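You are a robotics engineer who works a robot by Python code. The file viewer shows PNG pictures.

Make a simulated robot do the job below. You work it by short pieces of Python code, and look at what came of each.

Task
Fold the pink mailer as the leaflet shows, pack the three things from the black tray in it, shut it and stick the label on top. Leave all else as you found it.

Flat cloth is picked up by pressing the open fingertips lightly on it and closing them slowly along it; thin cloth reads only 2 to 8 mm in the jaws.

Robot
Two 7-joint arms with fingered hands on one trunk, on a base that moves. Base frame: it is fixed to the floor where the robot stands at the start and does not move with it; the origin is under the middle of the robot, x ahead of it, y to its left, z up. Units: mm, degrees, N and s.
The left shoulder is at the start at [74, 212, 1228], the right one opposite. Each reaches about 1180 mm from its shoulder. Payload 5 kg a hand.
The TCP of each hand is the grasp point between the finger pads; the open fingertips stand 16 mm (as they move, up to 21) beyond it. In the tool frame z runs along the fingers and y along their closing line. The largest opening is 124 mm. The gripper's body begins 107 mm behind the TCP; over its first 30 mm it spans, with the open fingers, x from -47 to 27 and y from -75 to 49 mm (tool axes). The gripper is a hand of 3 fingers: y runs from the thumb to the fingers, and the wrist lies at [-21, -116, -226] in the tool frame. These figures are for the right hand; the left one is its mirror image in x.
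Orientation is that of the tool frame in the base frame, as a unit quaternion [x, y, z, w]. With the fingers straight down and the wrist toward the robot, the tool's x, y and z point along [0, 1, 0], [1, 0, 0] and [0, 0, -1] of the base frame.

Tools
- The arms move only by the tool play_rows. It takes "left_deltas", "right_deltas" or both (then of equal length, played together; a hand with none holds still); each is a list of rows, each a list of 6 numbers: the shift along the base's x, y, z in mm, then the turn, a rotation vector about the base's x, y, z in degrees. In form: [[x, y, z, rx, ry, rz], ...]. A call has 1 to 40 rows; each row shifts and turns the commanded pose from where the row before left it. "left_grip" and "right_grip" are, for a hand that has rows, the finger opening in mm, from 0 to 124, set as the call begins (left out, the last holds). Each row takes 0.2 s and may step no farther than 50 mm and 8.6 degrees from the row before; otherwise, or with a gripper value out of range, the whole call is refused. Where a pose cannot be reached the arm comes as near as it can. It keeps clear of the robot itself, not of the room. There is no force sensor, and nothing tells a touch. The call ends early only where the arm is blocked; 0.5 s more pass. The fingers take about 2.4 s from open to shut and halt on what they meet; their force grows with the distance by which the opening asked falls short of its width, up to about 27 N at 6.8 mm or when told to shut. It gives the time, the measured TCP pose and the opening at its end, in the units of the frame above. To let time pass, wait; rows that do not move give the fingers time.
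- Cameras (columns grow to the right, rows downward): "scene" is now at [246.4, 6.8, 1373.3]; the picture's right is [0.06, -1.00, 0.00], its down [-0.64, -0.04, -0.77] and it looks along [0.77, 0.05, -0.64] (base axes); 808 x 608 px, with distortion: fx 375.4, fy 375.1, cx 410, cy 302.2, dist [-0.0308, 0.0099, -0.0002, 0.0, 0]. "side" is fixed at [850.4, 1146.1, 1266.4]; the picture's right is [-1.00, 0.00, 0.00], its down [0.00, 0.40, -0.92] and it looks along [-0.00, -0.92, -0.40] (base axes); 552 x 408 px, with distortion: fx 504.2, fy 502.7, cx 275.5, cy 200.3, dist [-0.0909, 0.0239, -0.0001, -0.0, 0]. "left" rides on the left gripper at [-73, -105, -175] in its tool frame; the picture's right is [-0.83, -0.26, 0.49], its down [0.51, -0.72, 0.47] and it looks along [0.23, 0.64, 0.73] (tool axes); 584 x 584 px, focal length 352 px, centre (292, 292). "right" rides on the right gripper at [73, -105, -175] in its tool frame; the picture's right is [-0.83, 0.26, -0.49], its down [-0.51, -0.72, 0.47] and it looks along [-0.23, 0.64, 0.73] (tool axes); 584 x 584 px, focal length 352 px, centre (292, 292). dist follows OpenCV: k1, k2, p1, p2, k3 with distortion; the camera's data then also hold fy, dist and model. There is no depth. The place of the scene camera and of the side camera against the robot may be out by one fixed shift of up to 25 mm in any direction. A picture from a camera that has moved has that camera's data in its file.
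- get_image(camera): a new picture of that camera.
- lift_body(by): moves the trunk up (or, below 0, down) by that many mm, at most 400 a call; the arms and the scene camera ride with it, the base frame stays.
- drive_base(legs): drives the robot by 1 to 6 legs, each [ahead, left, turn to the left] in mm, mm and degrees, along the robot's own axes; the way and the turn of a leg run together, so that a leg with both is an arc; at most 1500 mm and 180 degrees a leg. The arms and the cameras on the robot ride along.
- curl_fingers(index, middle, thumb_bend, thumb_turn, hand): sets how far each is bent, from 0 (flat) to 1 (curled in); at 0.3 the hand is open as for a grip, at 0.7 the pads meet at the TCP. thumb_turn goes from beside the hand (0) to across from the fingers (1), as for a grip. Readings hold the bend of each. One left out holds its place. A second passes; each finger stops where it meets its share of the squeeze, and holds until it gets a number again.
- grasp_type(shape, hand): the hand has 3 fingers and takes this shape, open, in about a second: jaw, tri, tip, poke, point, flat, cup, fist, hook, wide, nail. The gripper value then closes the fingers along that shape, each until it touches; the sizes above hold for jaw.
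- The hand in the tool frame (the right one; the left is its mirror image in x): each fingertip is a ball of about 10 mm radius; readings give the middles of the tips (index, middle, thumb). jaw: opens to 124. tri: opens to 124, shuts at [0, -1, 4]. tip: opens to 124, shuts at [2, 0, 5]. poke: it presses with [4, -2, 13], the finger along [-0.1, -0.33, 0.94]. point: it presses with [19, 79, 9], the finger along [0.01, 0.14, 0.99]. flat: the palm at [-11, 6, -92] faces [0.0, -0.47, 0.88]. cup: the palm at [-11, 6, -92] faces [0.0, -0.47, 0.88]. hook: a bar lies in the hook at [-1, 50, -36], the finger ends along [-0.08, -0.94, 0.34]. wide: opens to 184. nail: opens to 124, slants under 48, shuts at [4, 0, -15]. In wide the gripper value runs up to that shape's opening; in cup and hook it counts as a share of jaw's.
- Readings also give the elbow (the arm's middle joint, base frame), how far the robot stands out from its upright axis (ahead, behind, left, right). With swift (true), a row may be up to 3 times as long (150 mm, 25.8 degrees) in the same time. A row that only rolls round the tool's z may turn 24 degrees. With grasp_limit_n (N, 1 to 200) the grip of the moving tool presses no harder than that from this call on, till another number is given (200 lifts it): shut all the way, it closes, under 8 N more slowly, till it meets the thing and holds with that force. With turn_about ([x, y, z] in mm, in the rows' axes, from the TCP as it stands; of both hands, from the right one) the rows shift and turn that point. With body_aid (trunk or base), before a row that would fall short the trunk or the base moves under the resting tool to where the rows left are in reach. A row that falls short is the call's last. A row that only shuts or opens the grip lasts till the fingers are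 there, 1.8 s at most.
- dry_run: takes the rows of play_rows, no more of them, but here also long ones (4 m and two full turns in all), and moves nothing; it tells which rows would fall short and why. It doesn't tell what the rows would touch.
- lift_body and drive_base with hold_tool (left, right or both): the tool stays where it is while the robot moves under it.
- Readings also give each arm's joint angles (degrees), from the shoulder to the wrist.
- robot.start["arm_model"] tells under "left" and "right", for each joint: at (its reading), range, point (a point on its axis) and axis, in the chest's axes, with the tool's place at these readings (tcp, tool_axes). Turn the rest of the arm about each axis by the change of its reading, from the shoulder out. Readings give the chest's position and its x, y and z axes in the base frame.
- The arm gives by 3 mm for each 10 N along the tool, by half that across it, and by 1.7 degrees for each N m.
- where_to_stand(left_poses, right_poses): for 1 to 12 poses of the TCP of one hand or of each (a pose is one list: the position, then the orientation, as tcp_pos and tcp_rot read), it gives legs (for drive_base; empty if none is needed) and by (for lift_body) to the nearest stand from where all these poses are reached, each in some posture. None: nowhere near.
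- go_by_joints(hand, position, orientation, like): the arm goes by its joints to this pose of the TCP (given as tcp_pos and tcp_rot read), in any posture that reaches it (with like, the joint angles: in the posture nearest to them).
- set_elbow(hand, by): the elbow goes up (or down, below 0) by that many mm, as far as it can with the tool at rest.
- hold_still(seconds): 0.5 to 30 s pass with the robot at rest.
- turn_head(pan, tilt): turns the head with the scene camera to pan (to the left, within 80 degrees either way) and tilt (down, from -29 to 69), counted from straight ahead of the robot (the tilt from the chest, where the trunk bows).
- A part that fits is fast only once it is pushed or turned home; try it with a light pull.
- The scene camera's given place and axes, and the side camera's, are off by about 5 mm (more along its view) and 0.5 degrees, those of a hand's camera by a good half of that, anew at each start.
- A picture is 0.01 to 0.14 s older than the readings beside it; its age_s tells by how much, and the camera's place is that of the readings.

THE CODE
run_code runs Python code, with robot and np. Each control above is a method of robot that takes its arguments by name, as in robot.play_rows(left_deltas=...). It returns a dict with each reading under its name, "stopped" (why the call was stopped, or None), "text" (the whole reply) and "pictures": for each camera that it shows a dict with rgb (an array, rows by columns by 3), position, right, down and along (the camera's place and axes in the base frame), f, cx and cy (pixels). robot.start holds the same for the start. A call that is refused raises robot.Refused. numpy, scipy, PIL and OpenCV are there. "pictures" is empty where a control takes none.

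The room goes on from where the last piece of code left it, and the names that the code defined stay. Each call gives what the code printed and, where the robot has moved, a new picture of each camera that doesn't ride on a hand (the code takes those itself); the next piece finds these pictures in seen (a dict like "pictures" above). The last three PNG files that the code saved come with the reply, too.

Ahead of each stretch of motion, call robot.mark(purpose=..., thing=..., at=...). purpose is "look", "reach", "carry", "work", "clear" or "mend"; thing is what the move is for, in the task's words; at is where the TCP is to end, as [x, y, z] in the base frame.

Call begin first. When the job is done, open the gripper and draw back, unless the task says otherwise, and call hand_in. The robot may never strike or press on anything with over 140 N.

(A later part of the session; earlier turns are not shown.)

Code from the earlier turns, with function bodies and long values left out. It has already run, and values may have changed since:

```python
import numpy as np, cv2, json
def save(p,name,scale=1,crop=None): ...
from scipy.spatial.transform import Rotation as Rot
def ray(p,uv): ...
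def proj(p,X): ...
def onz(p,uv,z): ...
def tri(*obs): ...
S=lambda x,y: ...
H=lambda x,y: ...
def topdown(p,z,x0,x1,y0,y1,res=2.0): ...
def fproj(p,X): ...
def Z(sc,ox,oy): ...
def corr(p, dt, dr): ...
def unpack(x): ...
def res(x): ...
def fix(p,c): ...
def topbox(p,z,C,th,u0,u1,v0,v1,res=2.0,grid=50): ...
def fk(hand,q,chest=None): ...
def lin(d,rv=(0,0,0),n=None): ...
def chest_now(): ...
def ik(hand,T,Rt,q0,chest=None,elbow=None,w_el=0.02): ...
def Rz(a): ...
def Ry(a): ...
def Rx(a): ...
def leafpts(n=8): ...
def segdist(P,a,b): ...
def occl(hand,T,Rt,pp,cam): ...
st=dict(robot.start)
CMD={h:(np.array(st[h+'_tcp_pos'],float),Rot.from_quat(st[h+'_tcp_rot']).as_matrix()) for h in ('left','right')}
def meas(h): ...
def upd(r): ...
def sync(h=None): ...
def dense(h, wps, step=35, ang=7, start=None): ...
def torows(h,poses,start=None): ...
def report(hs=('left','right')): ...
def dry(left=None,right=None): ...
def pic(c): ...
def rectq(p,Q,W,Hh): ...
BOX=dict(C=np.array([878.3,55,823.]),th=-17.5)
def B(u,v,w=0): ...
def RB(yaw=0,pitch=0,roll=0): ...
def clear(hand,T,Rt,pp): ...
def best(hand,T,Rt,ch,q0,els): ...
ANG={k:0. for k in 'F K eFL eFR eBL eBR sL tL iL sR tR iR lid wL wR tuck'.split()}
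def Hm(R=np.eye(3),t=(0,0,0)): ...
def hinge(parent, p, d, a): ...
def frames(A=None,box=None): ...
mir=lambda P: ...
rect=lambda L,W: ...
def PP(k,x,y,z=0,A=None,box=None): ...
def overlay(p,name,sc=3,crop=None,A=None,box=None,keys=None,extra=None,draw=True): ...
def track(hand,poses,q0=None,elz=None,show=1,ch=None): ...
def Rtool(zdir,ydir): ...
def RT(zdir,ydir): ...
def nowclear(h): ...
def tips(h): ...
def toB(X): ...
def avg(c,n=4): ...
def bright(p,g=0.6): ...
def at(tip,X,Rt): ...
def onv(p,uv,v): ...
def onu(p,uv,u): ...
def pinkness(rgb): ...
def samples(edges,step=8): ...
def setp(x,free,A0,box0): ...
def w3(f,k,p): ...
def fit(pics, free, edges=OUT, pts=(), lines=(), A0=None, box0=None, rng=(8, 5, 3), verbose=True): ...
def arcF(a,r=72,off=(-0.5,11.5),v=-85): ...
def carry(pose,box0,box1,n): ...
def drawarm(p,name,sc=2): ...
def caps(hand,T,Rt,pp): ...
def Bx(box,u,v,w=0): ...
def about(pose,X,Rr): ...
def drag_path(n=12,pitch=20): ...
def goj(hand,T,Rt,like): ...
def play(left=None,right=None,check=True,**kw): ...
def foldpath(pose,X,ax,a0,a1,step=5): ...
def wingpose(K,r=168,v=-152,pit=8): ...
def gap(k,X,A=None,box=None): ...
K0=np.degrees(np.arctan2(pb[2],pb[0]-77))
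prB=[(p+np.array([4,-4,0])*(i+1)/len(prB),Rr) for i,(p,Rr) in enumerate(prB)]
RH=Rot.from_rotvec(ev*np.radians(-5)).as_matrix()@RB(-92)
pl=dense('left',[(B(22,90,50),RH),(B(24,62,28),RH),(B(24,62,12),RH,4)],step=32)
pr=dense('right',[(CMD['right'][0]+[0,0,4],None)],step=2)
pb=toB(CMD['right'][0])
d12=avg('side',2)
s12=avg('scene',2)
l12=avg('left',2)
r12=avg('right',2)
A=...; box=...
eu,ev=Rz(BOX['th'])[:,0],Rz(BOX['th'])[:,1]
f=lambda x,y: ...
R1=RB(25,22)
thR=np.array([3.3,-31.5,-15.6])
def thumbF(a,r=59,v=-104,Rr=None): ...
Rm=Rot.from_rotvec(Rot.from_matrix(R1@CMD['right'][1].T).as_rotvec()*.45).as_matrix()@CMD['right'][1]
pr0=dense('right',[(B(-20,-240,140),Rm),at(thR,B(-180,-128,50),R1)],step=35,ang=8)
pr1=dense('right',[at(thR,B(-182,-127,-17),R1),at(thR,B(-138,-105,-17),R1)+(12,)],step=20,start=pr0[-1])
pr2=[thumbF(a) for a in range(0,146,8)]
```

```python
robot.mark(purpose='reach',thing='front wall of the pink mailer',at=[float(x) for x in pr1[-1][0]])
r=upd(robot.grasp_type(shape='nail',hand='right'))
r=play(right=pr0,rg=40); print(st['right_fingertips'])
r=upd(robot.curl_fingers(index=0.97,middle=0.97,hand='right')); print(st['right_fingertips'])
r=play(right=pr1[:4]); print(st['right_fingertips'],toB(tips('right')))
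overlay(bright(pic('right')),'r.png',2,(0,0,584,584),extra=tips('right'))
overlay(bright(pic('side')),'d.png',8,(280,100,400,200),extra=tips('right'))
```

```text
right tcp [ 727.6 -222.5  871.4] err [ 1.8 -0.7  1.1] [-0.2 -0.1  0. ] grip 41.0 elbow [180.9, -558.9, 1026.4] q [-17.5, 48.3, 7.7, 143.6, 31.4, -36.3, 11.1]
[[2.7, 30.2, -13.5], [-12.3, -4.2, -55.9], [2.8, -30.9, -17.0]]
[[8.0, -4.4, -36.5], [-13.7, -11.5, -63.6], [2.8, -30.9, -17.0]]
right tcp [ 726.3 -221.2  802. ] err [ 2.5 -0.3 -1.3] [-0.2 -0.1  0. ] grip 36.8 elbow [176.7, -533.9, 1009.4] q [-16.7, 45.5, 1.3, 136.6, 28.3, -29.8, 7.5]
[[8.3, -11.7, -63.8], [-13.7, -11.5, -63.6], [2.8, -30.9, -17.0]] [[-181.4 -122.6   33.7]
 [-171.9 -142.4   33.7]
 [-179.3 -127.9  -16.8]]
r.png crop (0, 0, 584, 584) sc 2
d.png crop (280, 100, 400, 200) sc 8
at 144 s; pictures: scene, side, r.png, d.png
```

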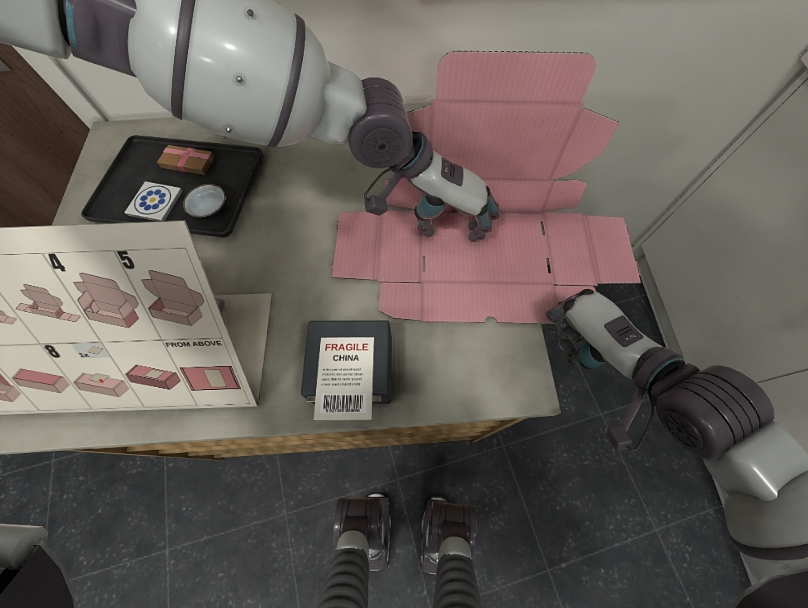

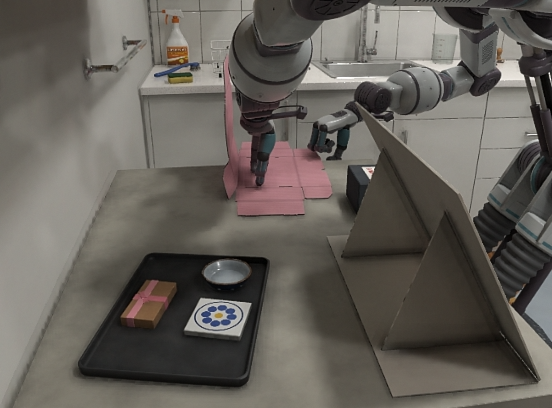

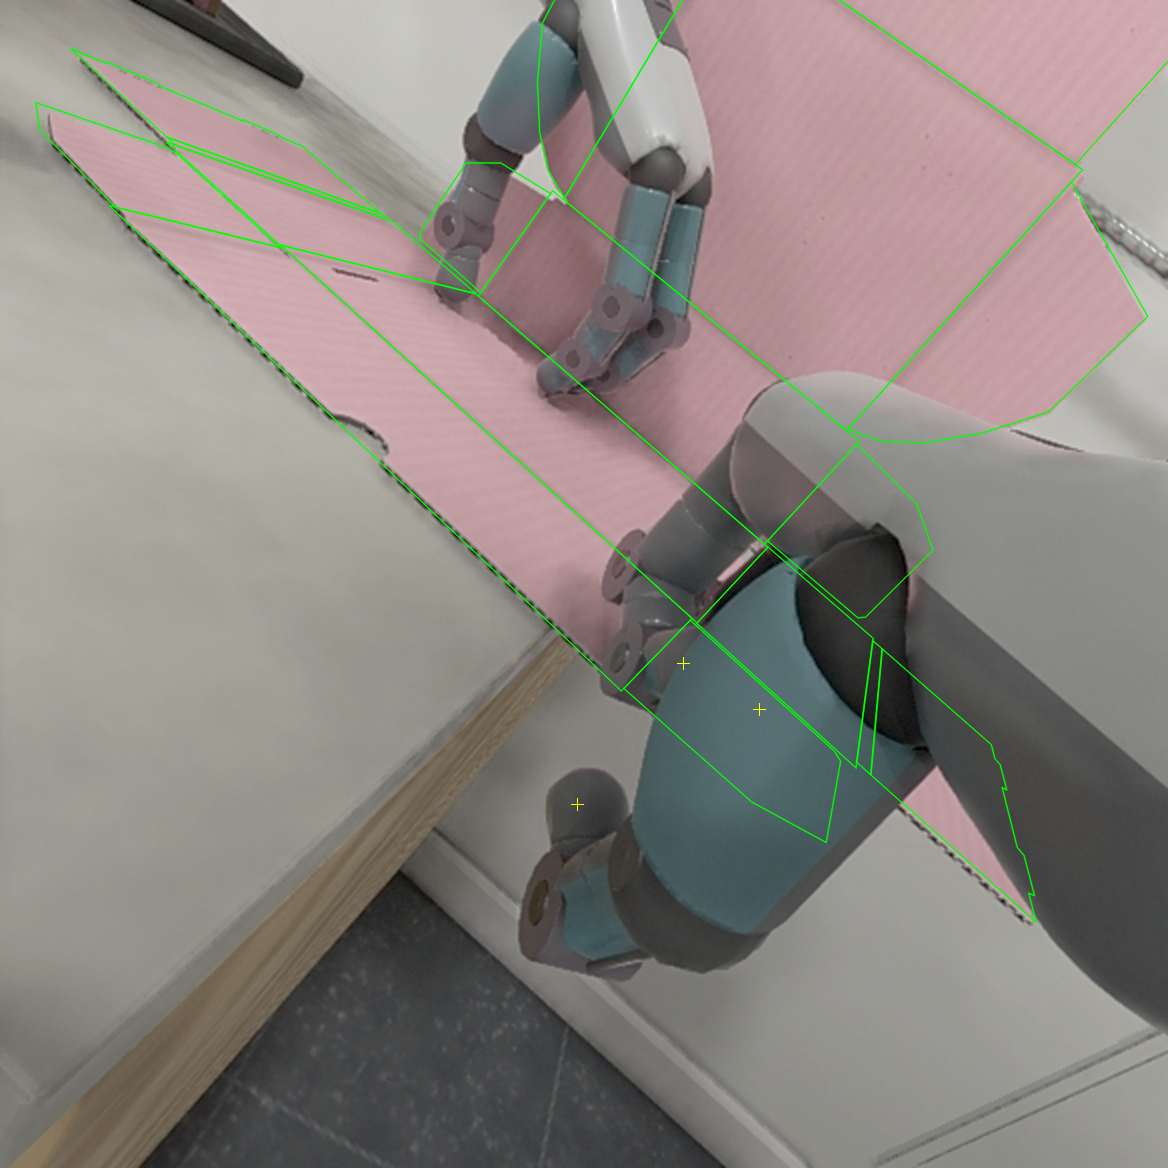

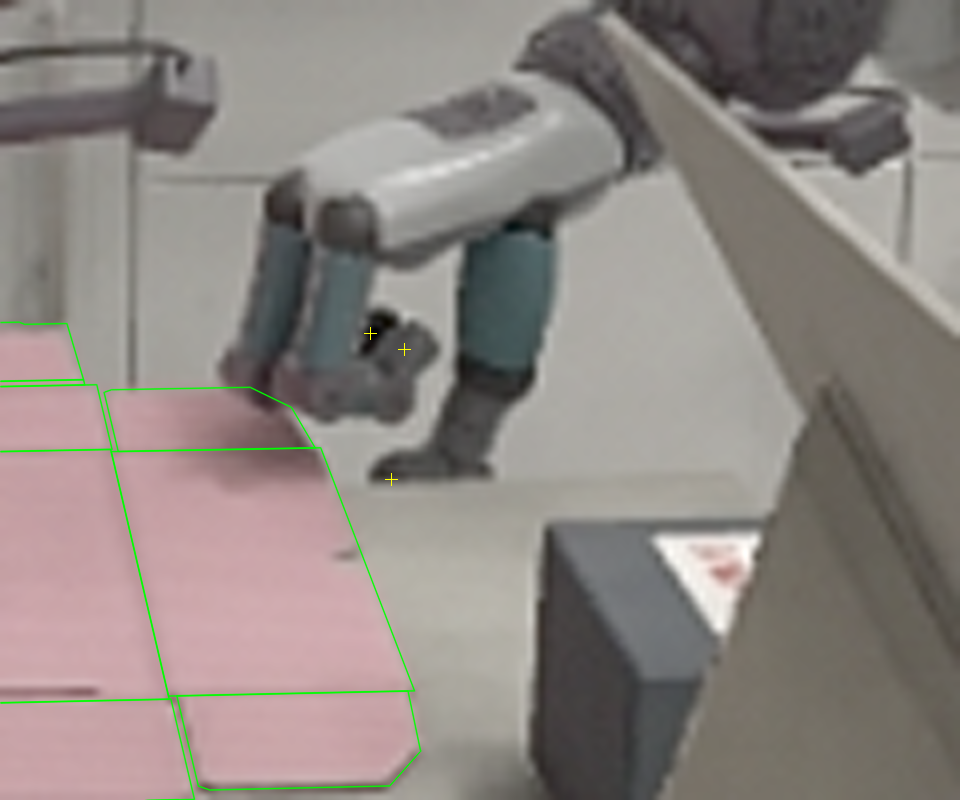

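```python
pr=dense('right',[at(thR,B(-139,-105,-17),R1)],step=12)+[thumbF(a,r=60) for a in range(2,75,8)]
robot.mark(purpose='work',thing='front wall of the pink mailer',at=[float(x) for x in thumbF(142)[0]])
r=play(right=pr); print(toB(tips('right'))[2])
d12=avg('side',2); s12=avg('scene',2); l12=avg('left',2); r12=avg('right',2)
A,box=fit([d12,s12,l12,r12],['F','x','y','th','eFL','eFR'],A0=dict(ANG,F=74),rng=(25,15,10,5,3))
overlay(l12,'l.png',2,(0,0,584,584),A=A,box=box,extra=tips('right'))
```

```text
right tcp [ 799.7 -196.5  874.3] err [ 0.4 -1.4 -0.3] [ 0.  -0.2 -0.1] grip 38.4 elbow [270.6, -537.2, 969.4] q [0.6, 46.0, -3.0, 138.4, 31.3, -44.1, 11.7]
[-105.6 -105.6   52.9]
pose [ 874.7 -102.7  823. ] 4.37 {'F': 63.3, 'eFL': -0.6, 'eFR': -0.0} rms 0.63 [99, 110, 60, 57]
l.png crop (0, 0, 584, 584) sc 2
at 147 s; pictures: scene, side, l.png
```

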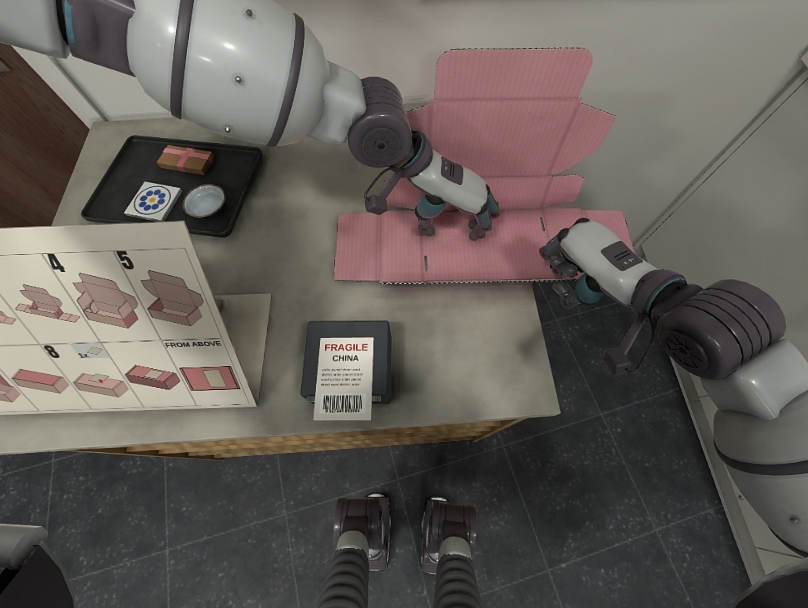

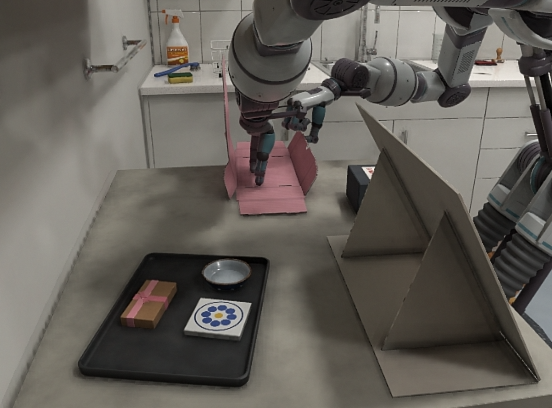

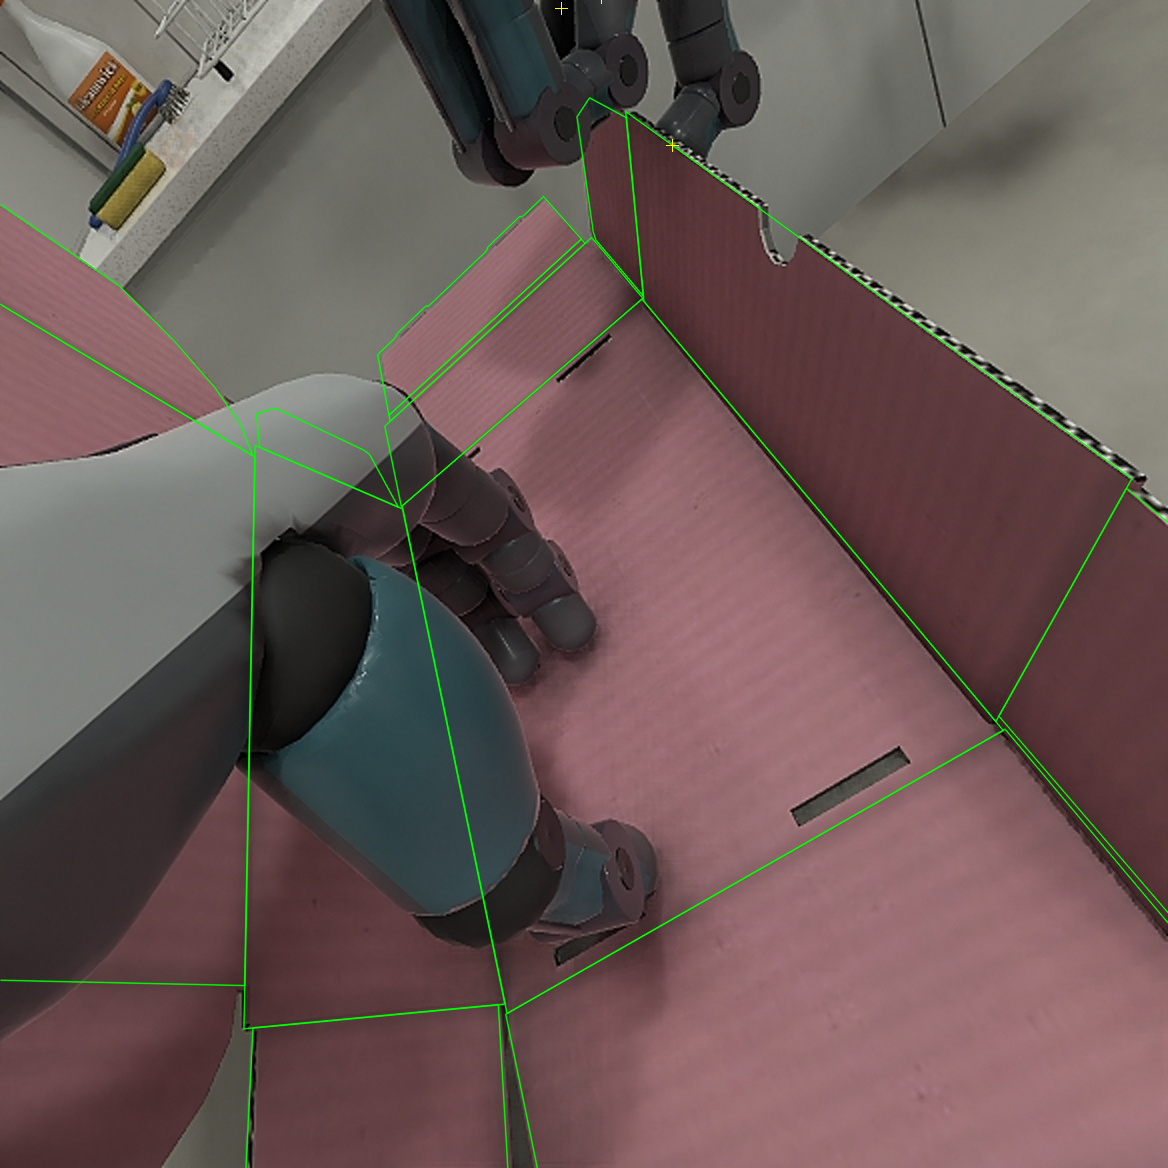

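```python
BOX.update(C=np.array([874.7,-102.7,823.]),th=4.37); eu,ev=Rz(BOX['th'])[:,0],Rz(BOX['th'])[:,1]
R1=RB(18,12)
pr=dense('right',[thumbF(45,58,-100,RB(22,20)),thumbF(36,57,-85,RB(20,16)),thumbF(38,57,-62)],step=15)+[thumbF(a,57,-62) for a in range(46,111,8)]
pl=dense('left',[(CMD['left'][0]+[0,0,-5],None)],step=1.5)
_=track('right',pr,show=3)
r=play(left=pl,right=pr); print(toB(tips('right'))[2])
d12=avg('side',2); s12=avg('scene',2); l12=avg('left',2); r12=avg('right',2)
A,box=fit([d12,s12,l12,r12],['F','x','y','th','eFL','eFR'],A0=dict(ANG,F=108),rng=(25,15,10,5,3))
overlay(l12,'l.png',2,(0,0,584,584),A=A,box=box,extra=tips('right'))
```

```text
0 [ 794. -197.  863.] [ -0.  46.  -3. 138.  30. -45.  12.] 0.0 [ 264. -536.  969.] {}
3 [ 784. -186.  840.] [  2.  45.  -8. 138.  25. -51.  17.] 0.0 [ 275. -526.  956.] {}
6 [ 787. -164.  847.] [  9.  43. -13. 140.  22. -61.  21.] 0.0 [ 310. -512.  936.] {}
9 [ 804. -163.  864.] [ 13.  42. -14. 139.  24. -64.  20.] 0.0 [ 334. -509.  931.] {}
12 [ 827. -161.  872.] [ 17.  41. -14. 137.  26. -66.  20.] 0.0 [ 359. -503.  925.] {}
14 [ 843. -160.  872.] [ 19.  41. -15. 136.  26. -66.  19.] 0.0 [ 374. -499.  922.] {}
left tcp [889.3 -40.6 839.1] err [ 2.8 -4.3  9.1] [-0.6 -0.1 -0.1] grip 60.4 elbow [785.9, 437.7, 1302.2] q [116.0, 28.8, -124.3, 107.6, 87.8, -20.4, -15.0]
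right tcp [ 841.  -158.9  872.3] err [-2.1  1.   0.2] [ 0.  -0.2  0.2] grip 38.3 elbow [364.7, -479.8, 910.0] q [18.2, 38.1, -13.2, 135.5, 26.6, -67.3, 16.0]
[-71.8 -61.2  57.1]
pose [ 874.4 -102.   823. ] 4.69 {'F': 108.5, 'eFL': 0.0, 'eFR': -0.1} rms 0.59 [51, 101, 21, 24]
l.png crop (0, 0, 584, 584) sc 2
at 151 s; pictures: scene, side, l.png
```

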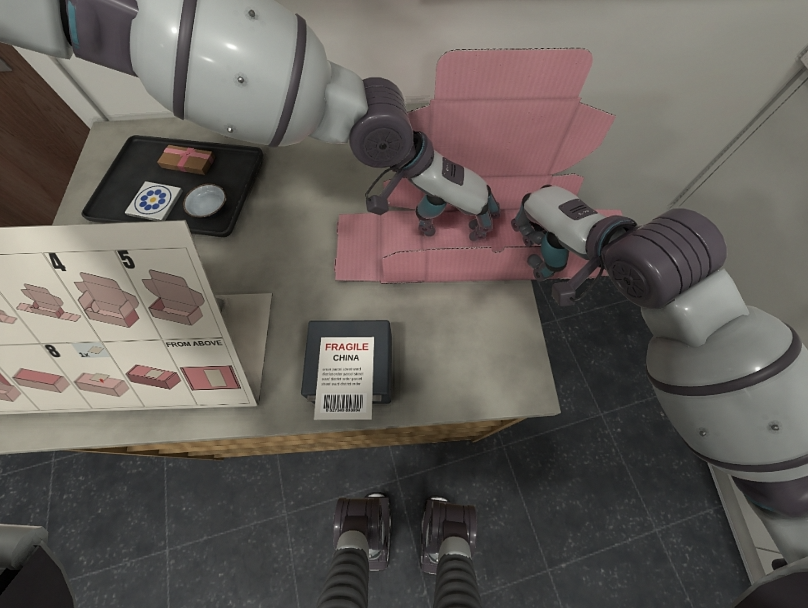

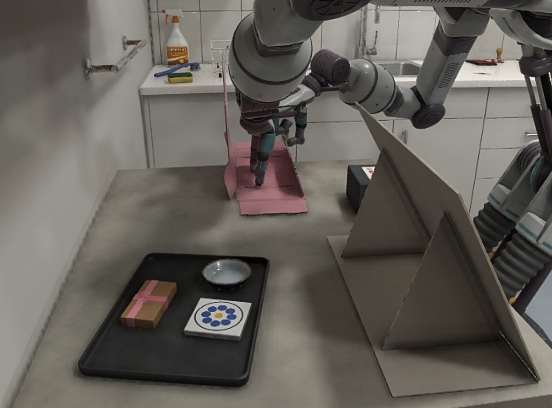

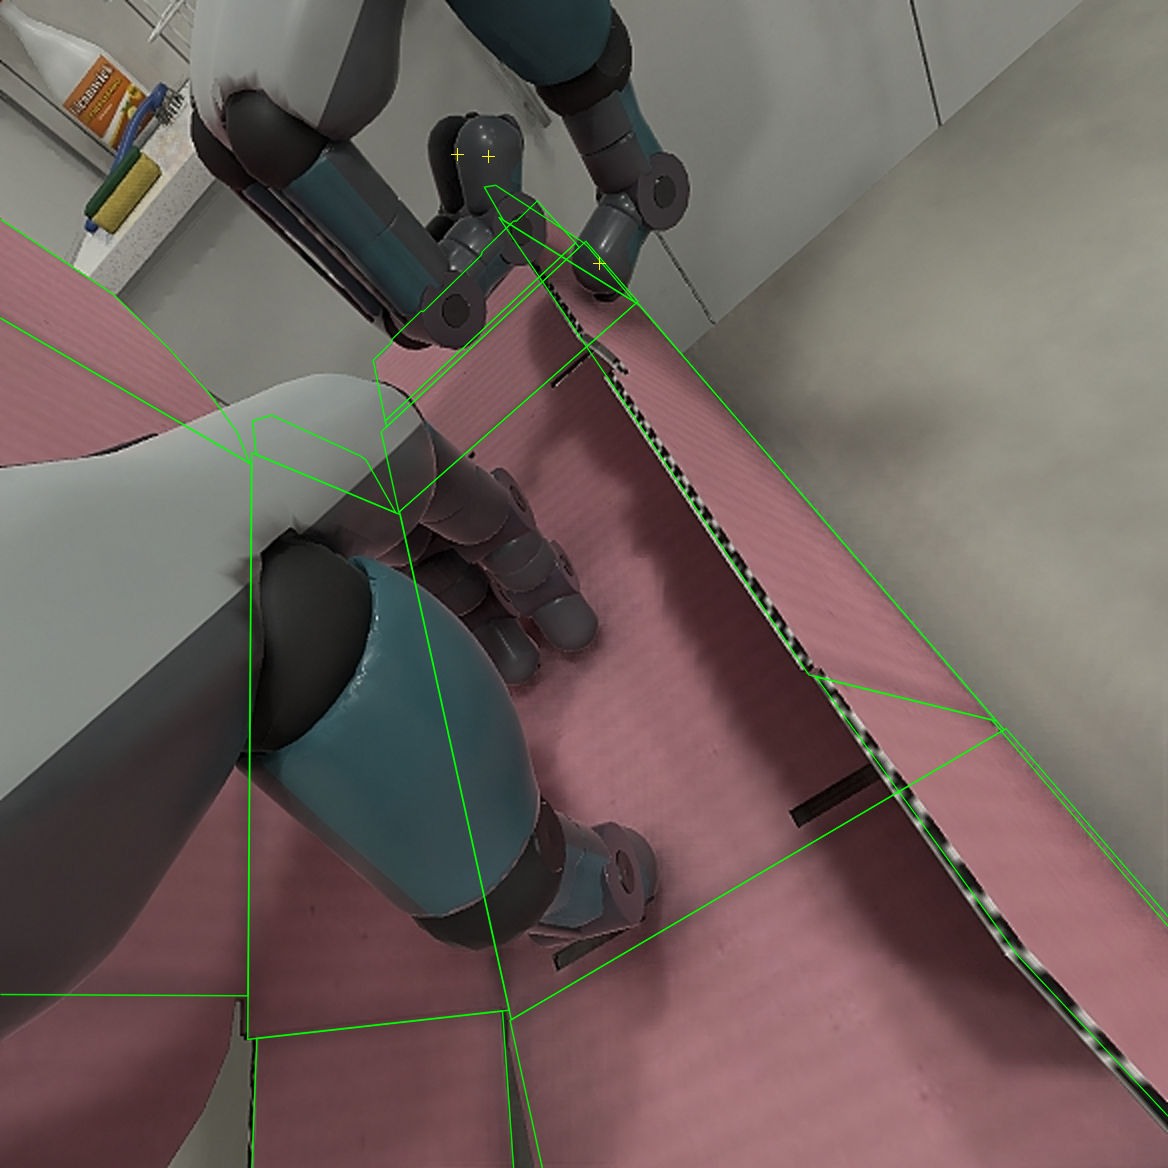

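```python
pr=[thumbF(a,57,-64) for a in (118,126,133,139,143,145)]
r=play(right=pr); print(toB(tips('right'))[2])
s12=avg('scene',2); l12=avg('left',2); d12=avg('side',2)
A,box=fit([d12,s12,l12],['F','x','y','th','eFL','eFR'],A0=dict(ANG,F=142,eFL=-12,eFR=-12),rng=(15,10,5,3))
overlay(l12,'l.png',2,(0,0,584,584),A=A,box=box,extra=tips('right'))
```

```text
right tcp [ 873.  -159.5  860.2] err [-2. -0.  3.] [-0.  -0.1  0. ] grip 37.3 elbow [385.5, -473.6, 903.5] q [21.6, 36.9, -14.9, 130.9, 27.1, -66.1, 14.6]
[-40.5 -64.   45.8]
pose [ 875.6 -101.9  823. ] 5.58 {'F': 136.9, 'eFL': -12.0, 'eFR': -6.4} rms 0.51 [36, 95, 16]
l.png crop (0, 0, 584, 584) sc 2
at 153 s; pictures: scene, side, l.png
```

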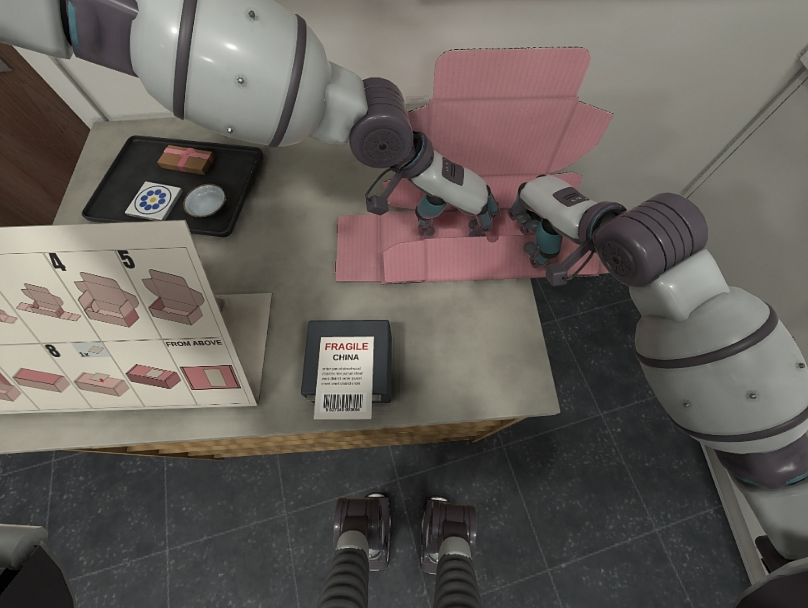

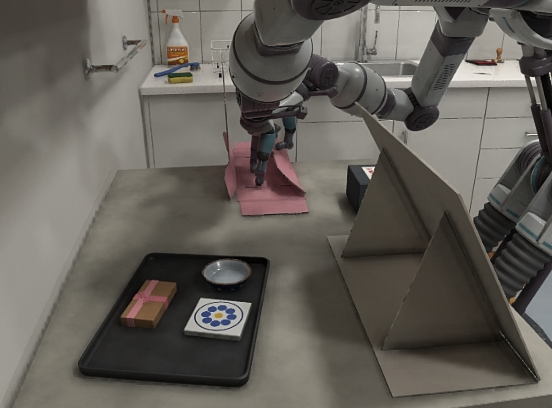

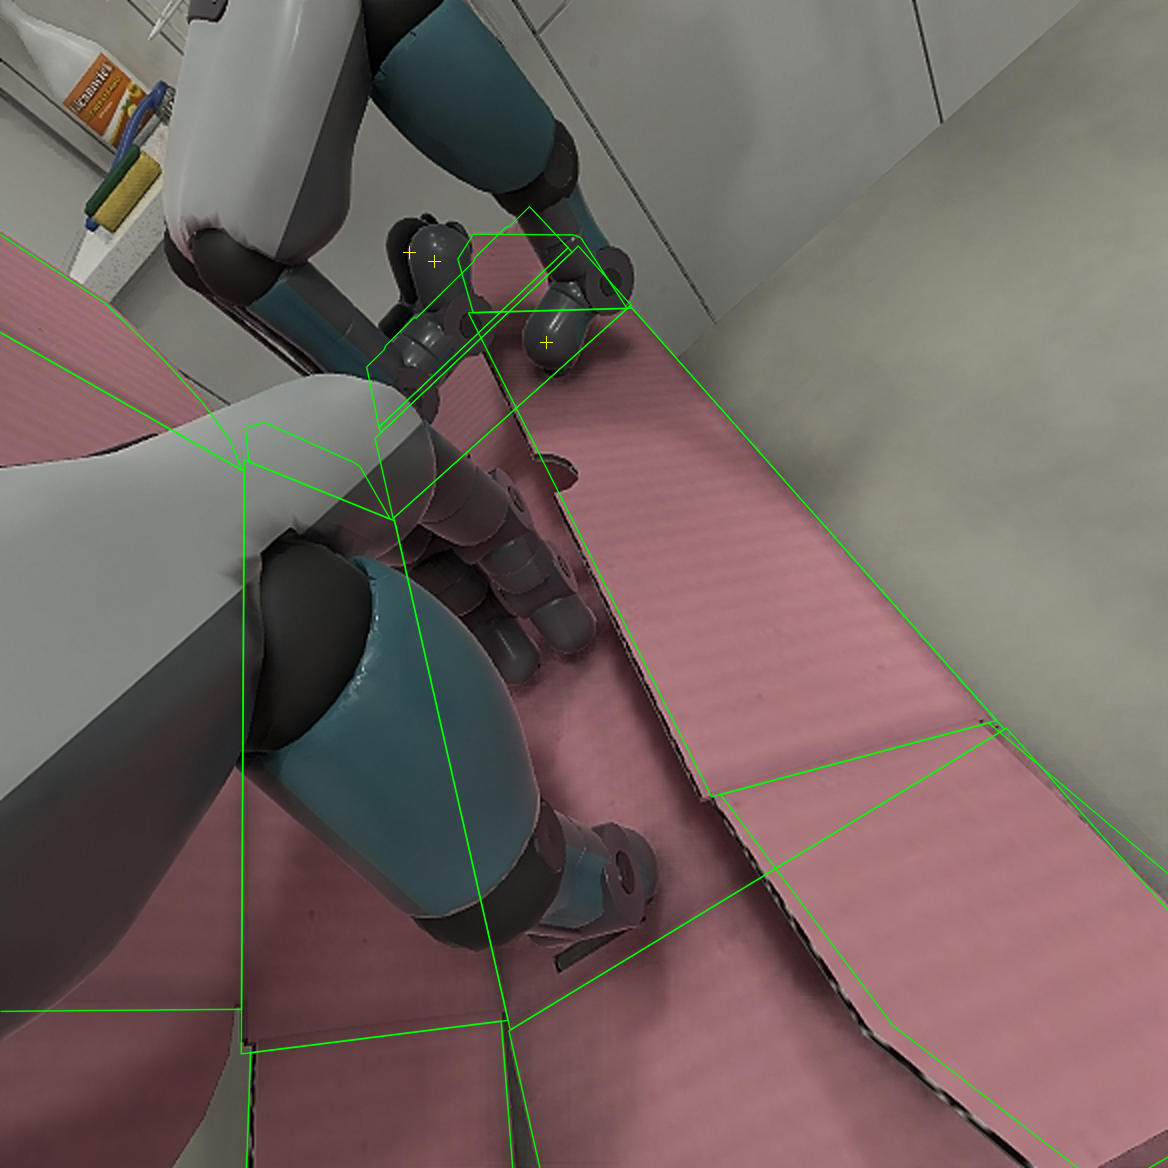

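```python
BOX.update(C=np.array([875.4,-102,823.]),th=5.4); eu,ev=Rz(BOX['th'])[:,0],Rz(BOX['th'])[:,1]; R1=RB(17,12)
r=play(right=[thumbF(a,57,-64) for a in (148,151,151)]); print(toB(tips('right'))[2])
s12=avg('scene',2); l12=avg('left',2); d12=avg('side',2)
A,box=fit([d12,s12,l12],['F','x','y','th','eFL','eFR'],A0=dict(ANG,F=143,eFL=-10,eFR=-10),rng=(15,10,5,3))
pr=[thumbF(a,57,-66) for a in (138,123,108,93,78,63)]+dense('right',[at(thR,B(-125,-90,50),R1)],step=20,start=thumbF(63,57,-66))
r=play(right=pr)
s12=avg('scene',2); l12=avg('left',2); d12=avg('side',2); r12=avg('right',2)
A,box=fit([d12,s12,l12,r12],['F','K','lid','x','y','th','eFL','eFR'],A0=dict(ANG,F=75,eFL=-6,eFR=-6),rng=(15,10,5,3))
overlay(l12,'l.png',2,(0,0,584,584),A=A,box=box,extra=tips('right')); overlay(s12,'s.png',None,A=A,box=box)
```

```text
right tcp [ 876.9 -160.6  857.8] err [-4.2 -1.7  4.9] [-0.2  0.1  0.1] grip 36.6 elbow [392.7, -472.0, 904.6] q [22.2, 36.7, -15.2, 130.0, 27.1, -65.9, 14.3]
[-39.  -65.3  45. ]
pose [ 878.4 -101.7  823. ] 6.95 {'F': 124.1, 'eFL': -10.0, 'eFR': -0.6} rms 0.52 [42, 94, 22]
right tcp [ 792.6 -193.9  863.3] err [ 0.4 -0.5 -1. ] [-0.1 -0.2  0.1] grip 36.7 elbow [296.0, -516.0, 939.7] q [7.1, 42.7, -6.2, 139.8, 28.5, -61.6, 15.9]
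pose [ 877.9 -101.8  823. ] 6.83 {'F': 70.7, 'K': 78.1, 'lid': 10.3, 'eFL': -0.8, 'eFR': -0.7} rms 0.3 [91, 103, 45, 48]
l.png crop (0, 0, 584, 584) sc 2
s.png crop (314, 24, 660, 304) sc 4.046
at 155 s; pictures: scene, side, l.png, s.png
```

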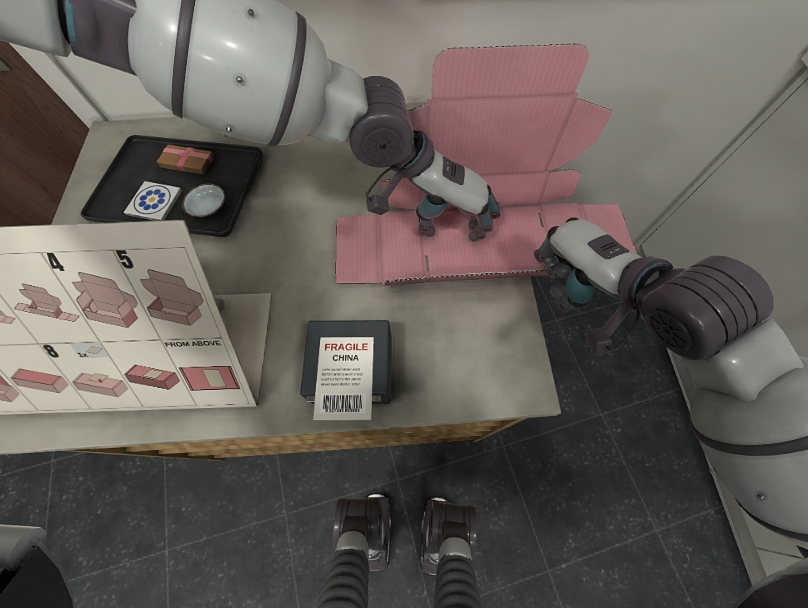

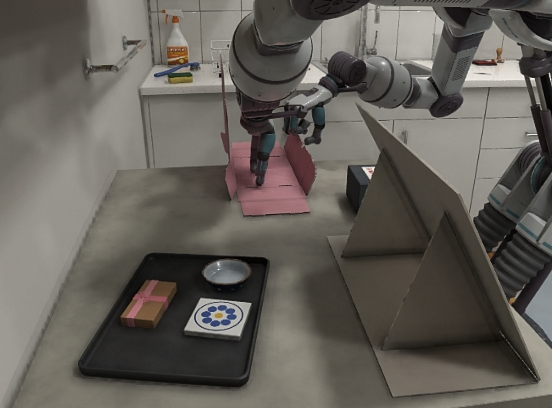

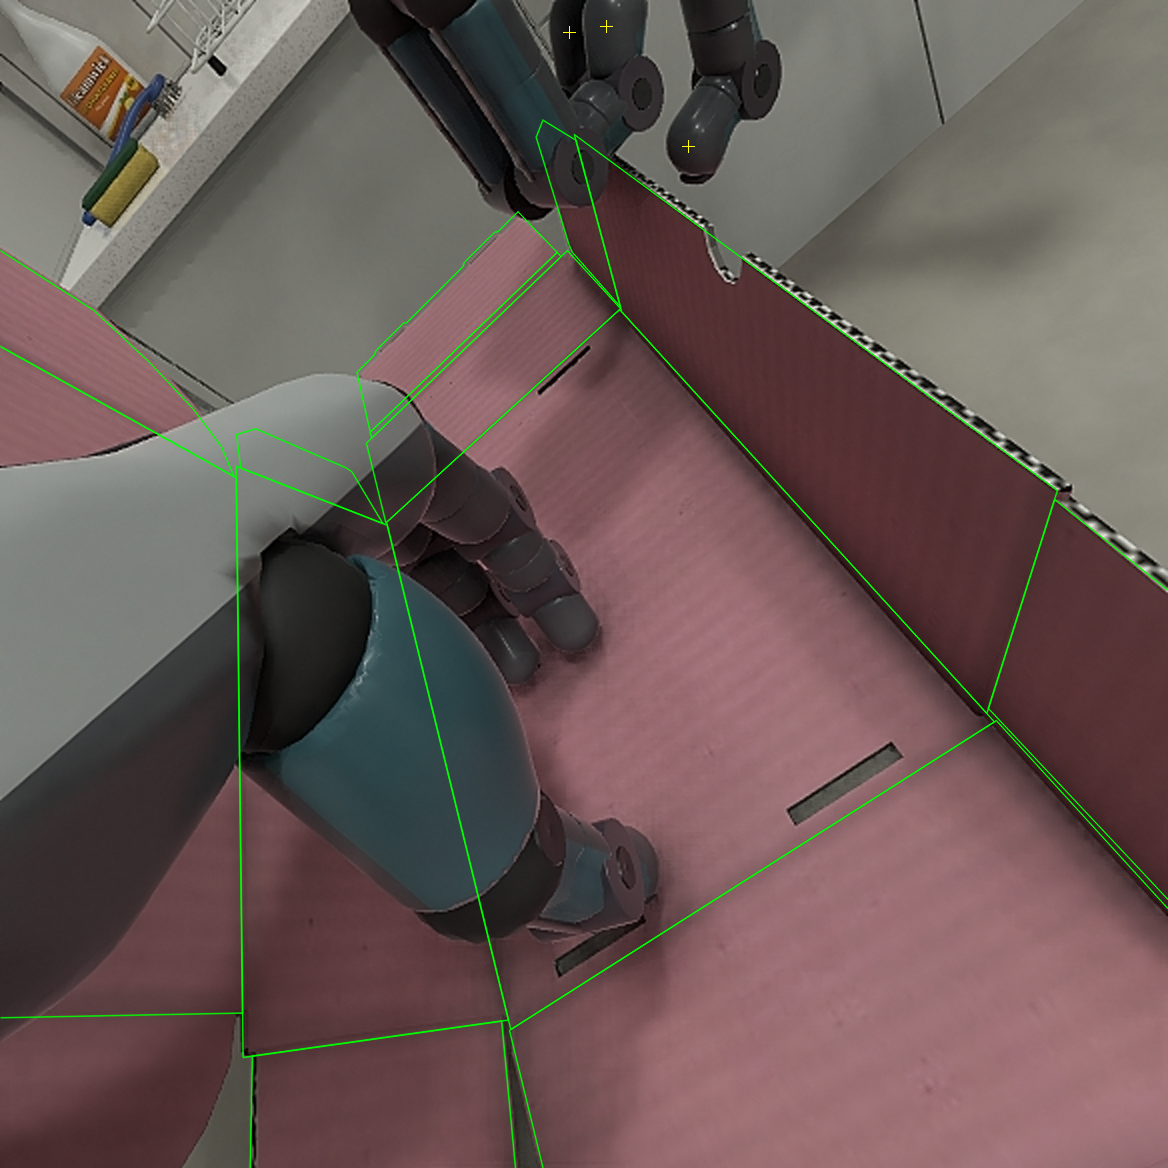

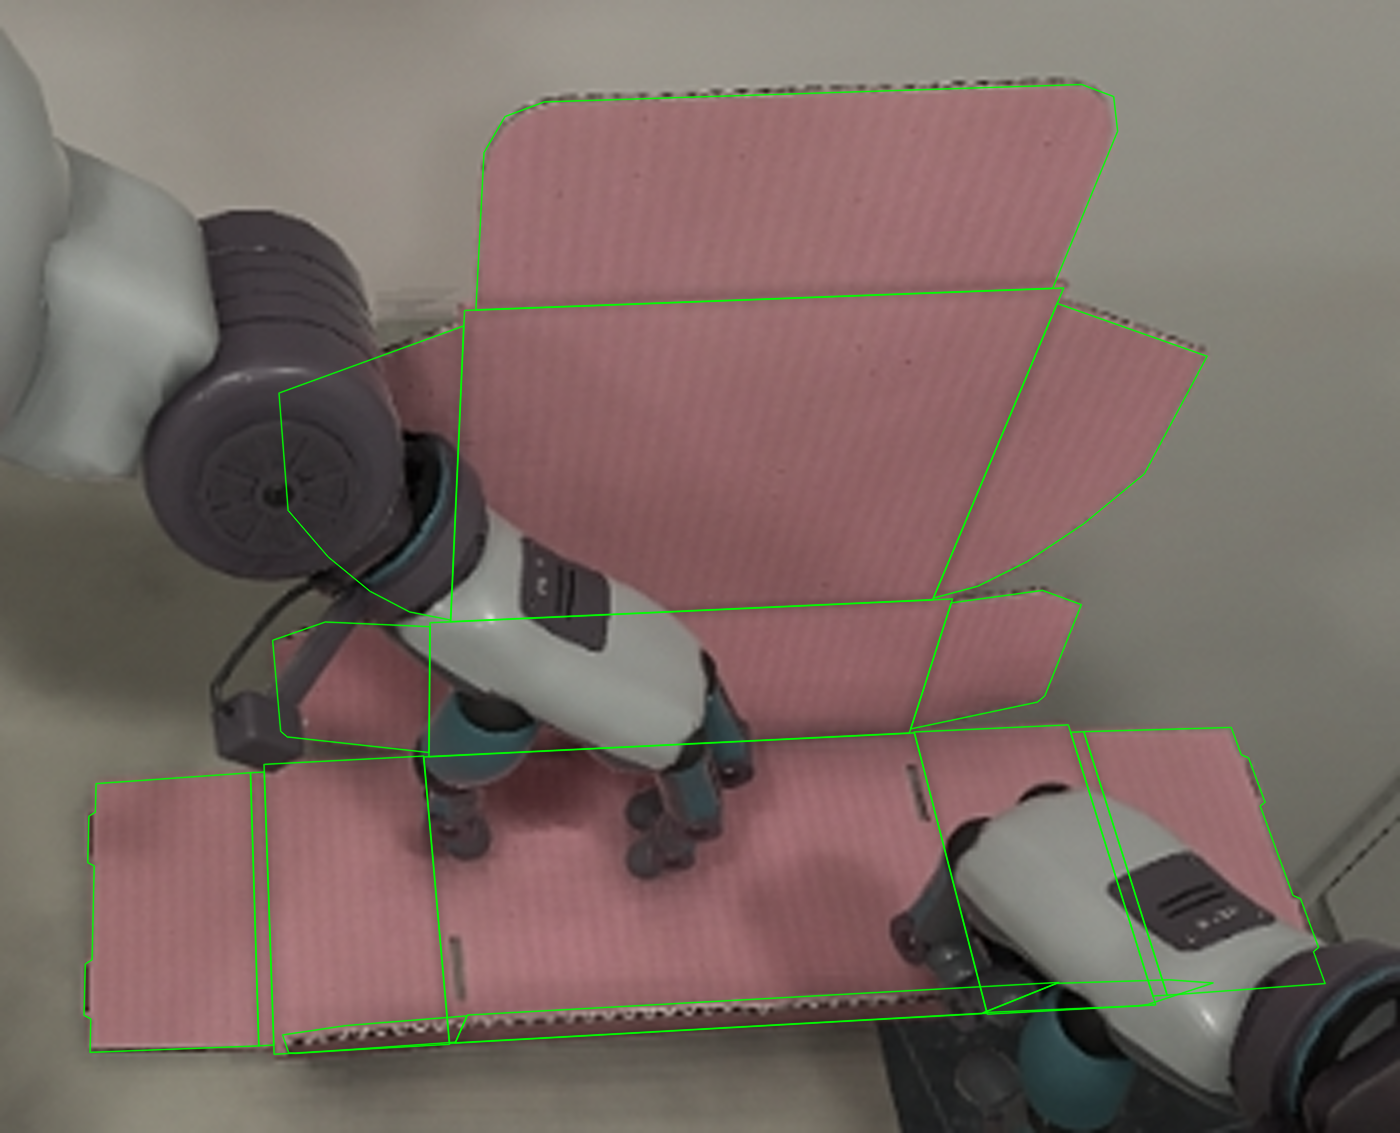

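```python
BOX.update(C=np.array([877.9,-101.8,823.]),th=6.83); eu,ev=Rz(BOX['th'])[:,0],Rz(BOX['th'])[:,1]
ANG.update(F=70.7,K=78.1,lid=10.3,eFL=-1,eFR=-1)
robot.mark(purpose='reach',thing='right front ear of the pink mailer',at=[float(x) for x in B(-110,-240,30)])
pr=dense('right',[at(thR,B(-160,-215,85),RB(55,15))],step=35,ang=8)
_=track('right',pr,show=9)
r=play(right=pr)
r=upd(robot.grasp_type(shape='point',hand='right')); print(st['right_fingertips'],st['right_bend'],toB(tips('right')))
overlay(bright(pic('side')),'d.png',8,(270,80,400,200),extra=tips('right'),draw=False)
overlay(bright(pic('scene')),'s.png',4,(480,160,760,400),extra=tips('right'),draw=False)
```

```text
0 [ 786. -216.  872.] [  4.  45.   1. 138.  43. -58.   3.] 0.0 [ 285. -528.  956.] {}
4 [ 764. -305.  901.] [  2.  47.  19. 125.  90. -70. -48.] 0.0 [ 281. -552.  982.] {}
right tcp [ 764.2 -305.7  900.6] err [ 0.4 -0.2 -0.5] [ 0.1 -0.2 -0.2] grip 36.7 elbow [302.6, -648.6, 1151.4] q [-12.4, 70.9, 16.4, 125.5, 104.5, -43.5, -51.9]
[[18.6, 80.8, -2.0], [-13.9, -9.0, -67.0], [24.1, 40.6, -34.5]] [0.26, 0.99, 1.0, 0.65] [[-108.  -115.2  100.3]
 [-141.1 -218.7  139.5]
 [-139.7 -150.7  121.2]]
d.png crop (270, 80, 400, 200) sc 8
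s.png crop (480, 160, 760, 400) sc 4
at 159 s; pictures: scene, side, d.png, s.png
```

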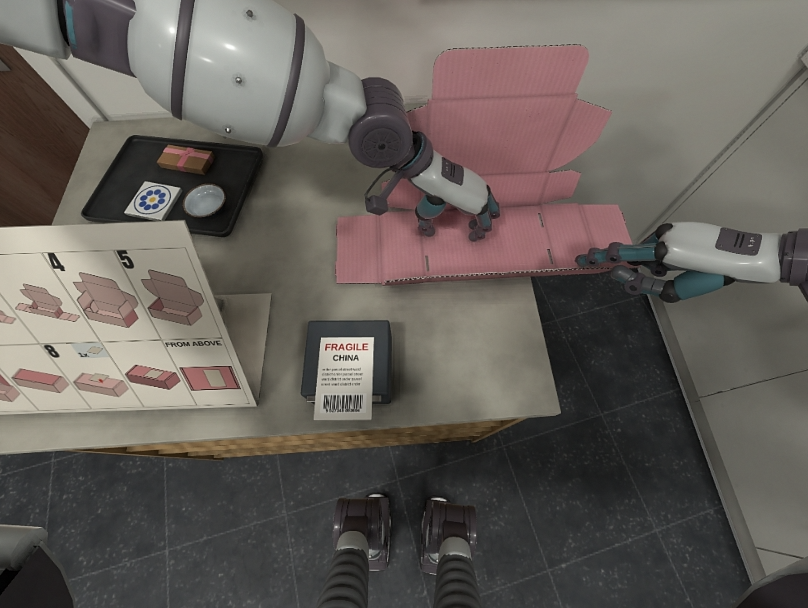

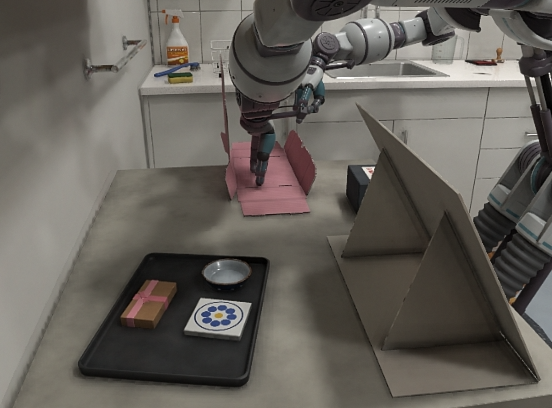

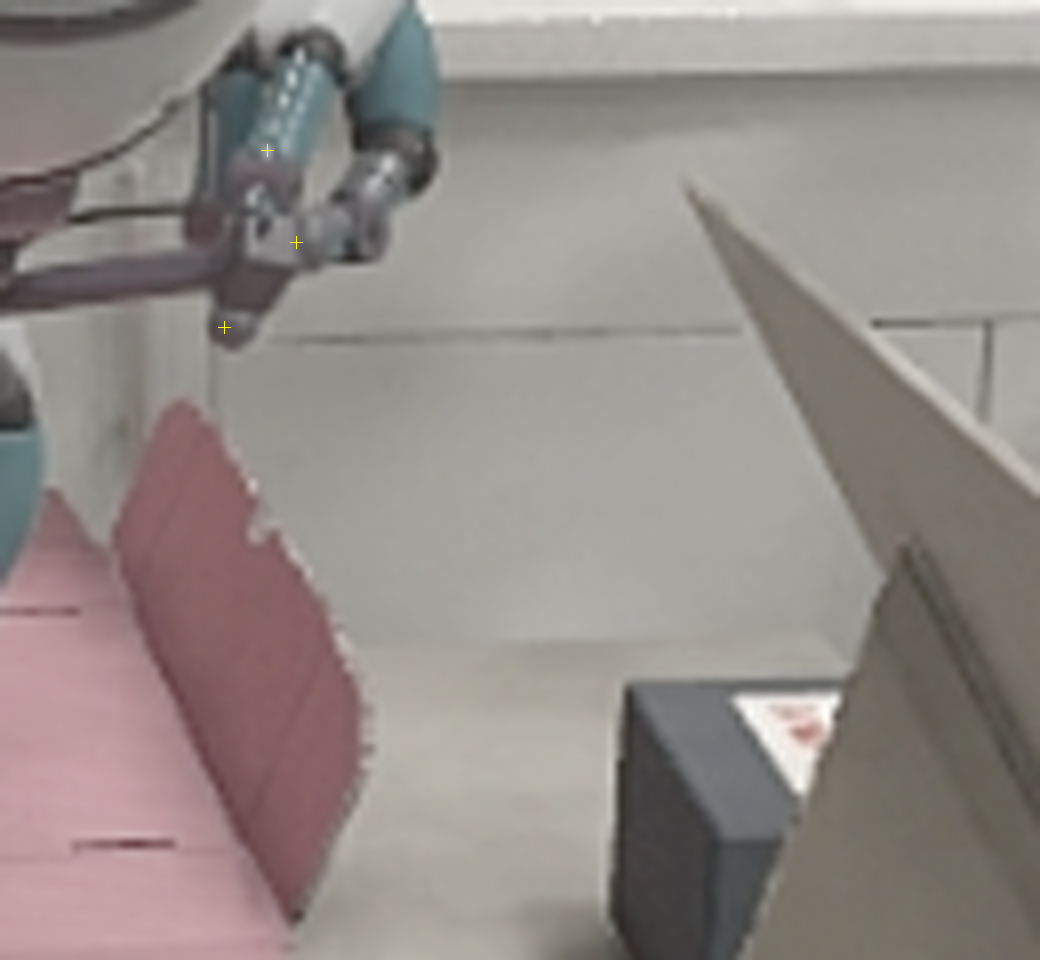

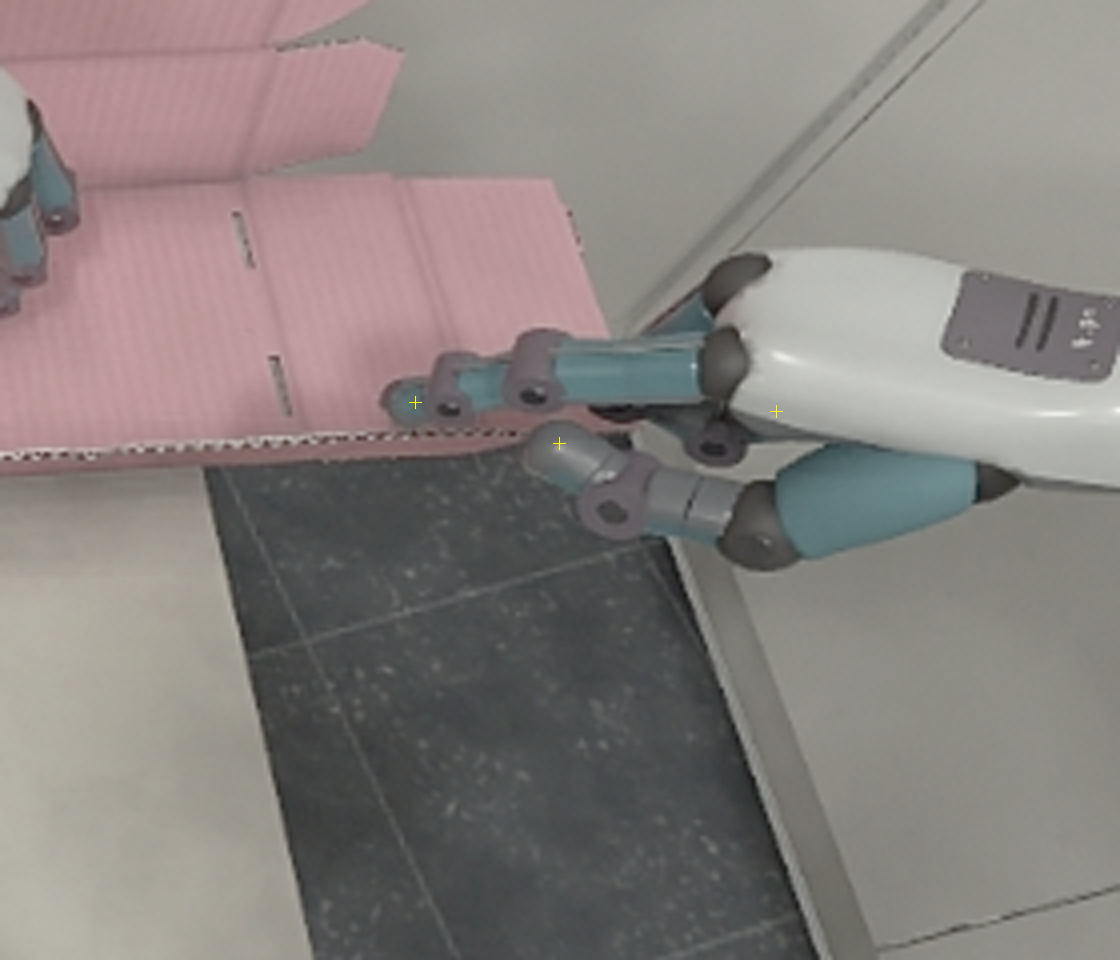

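```python
ps=avg('scene',3); pd=avg('side',3); pr=avg('right',2)
overlay(ps,'a.png',sc=2); overlay(pd,'b.png',sc=2); overlay(pr,'c.png',sc=2)
```

```text
a.png crop (314, 24, 660, 304) sc 2
b.png crop (199, 33, 334, 236) sc 2
c.png crop (166, 20, 584, 538) sc 2
at 159 s; pictures: a.png, b.png, c.png
```

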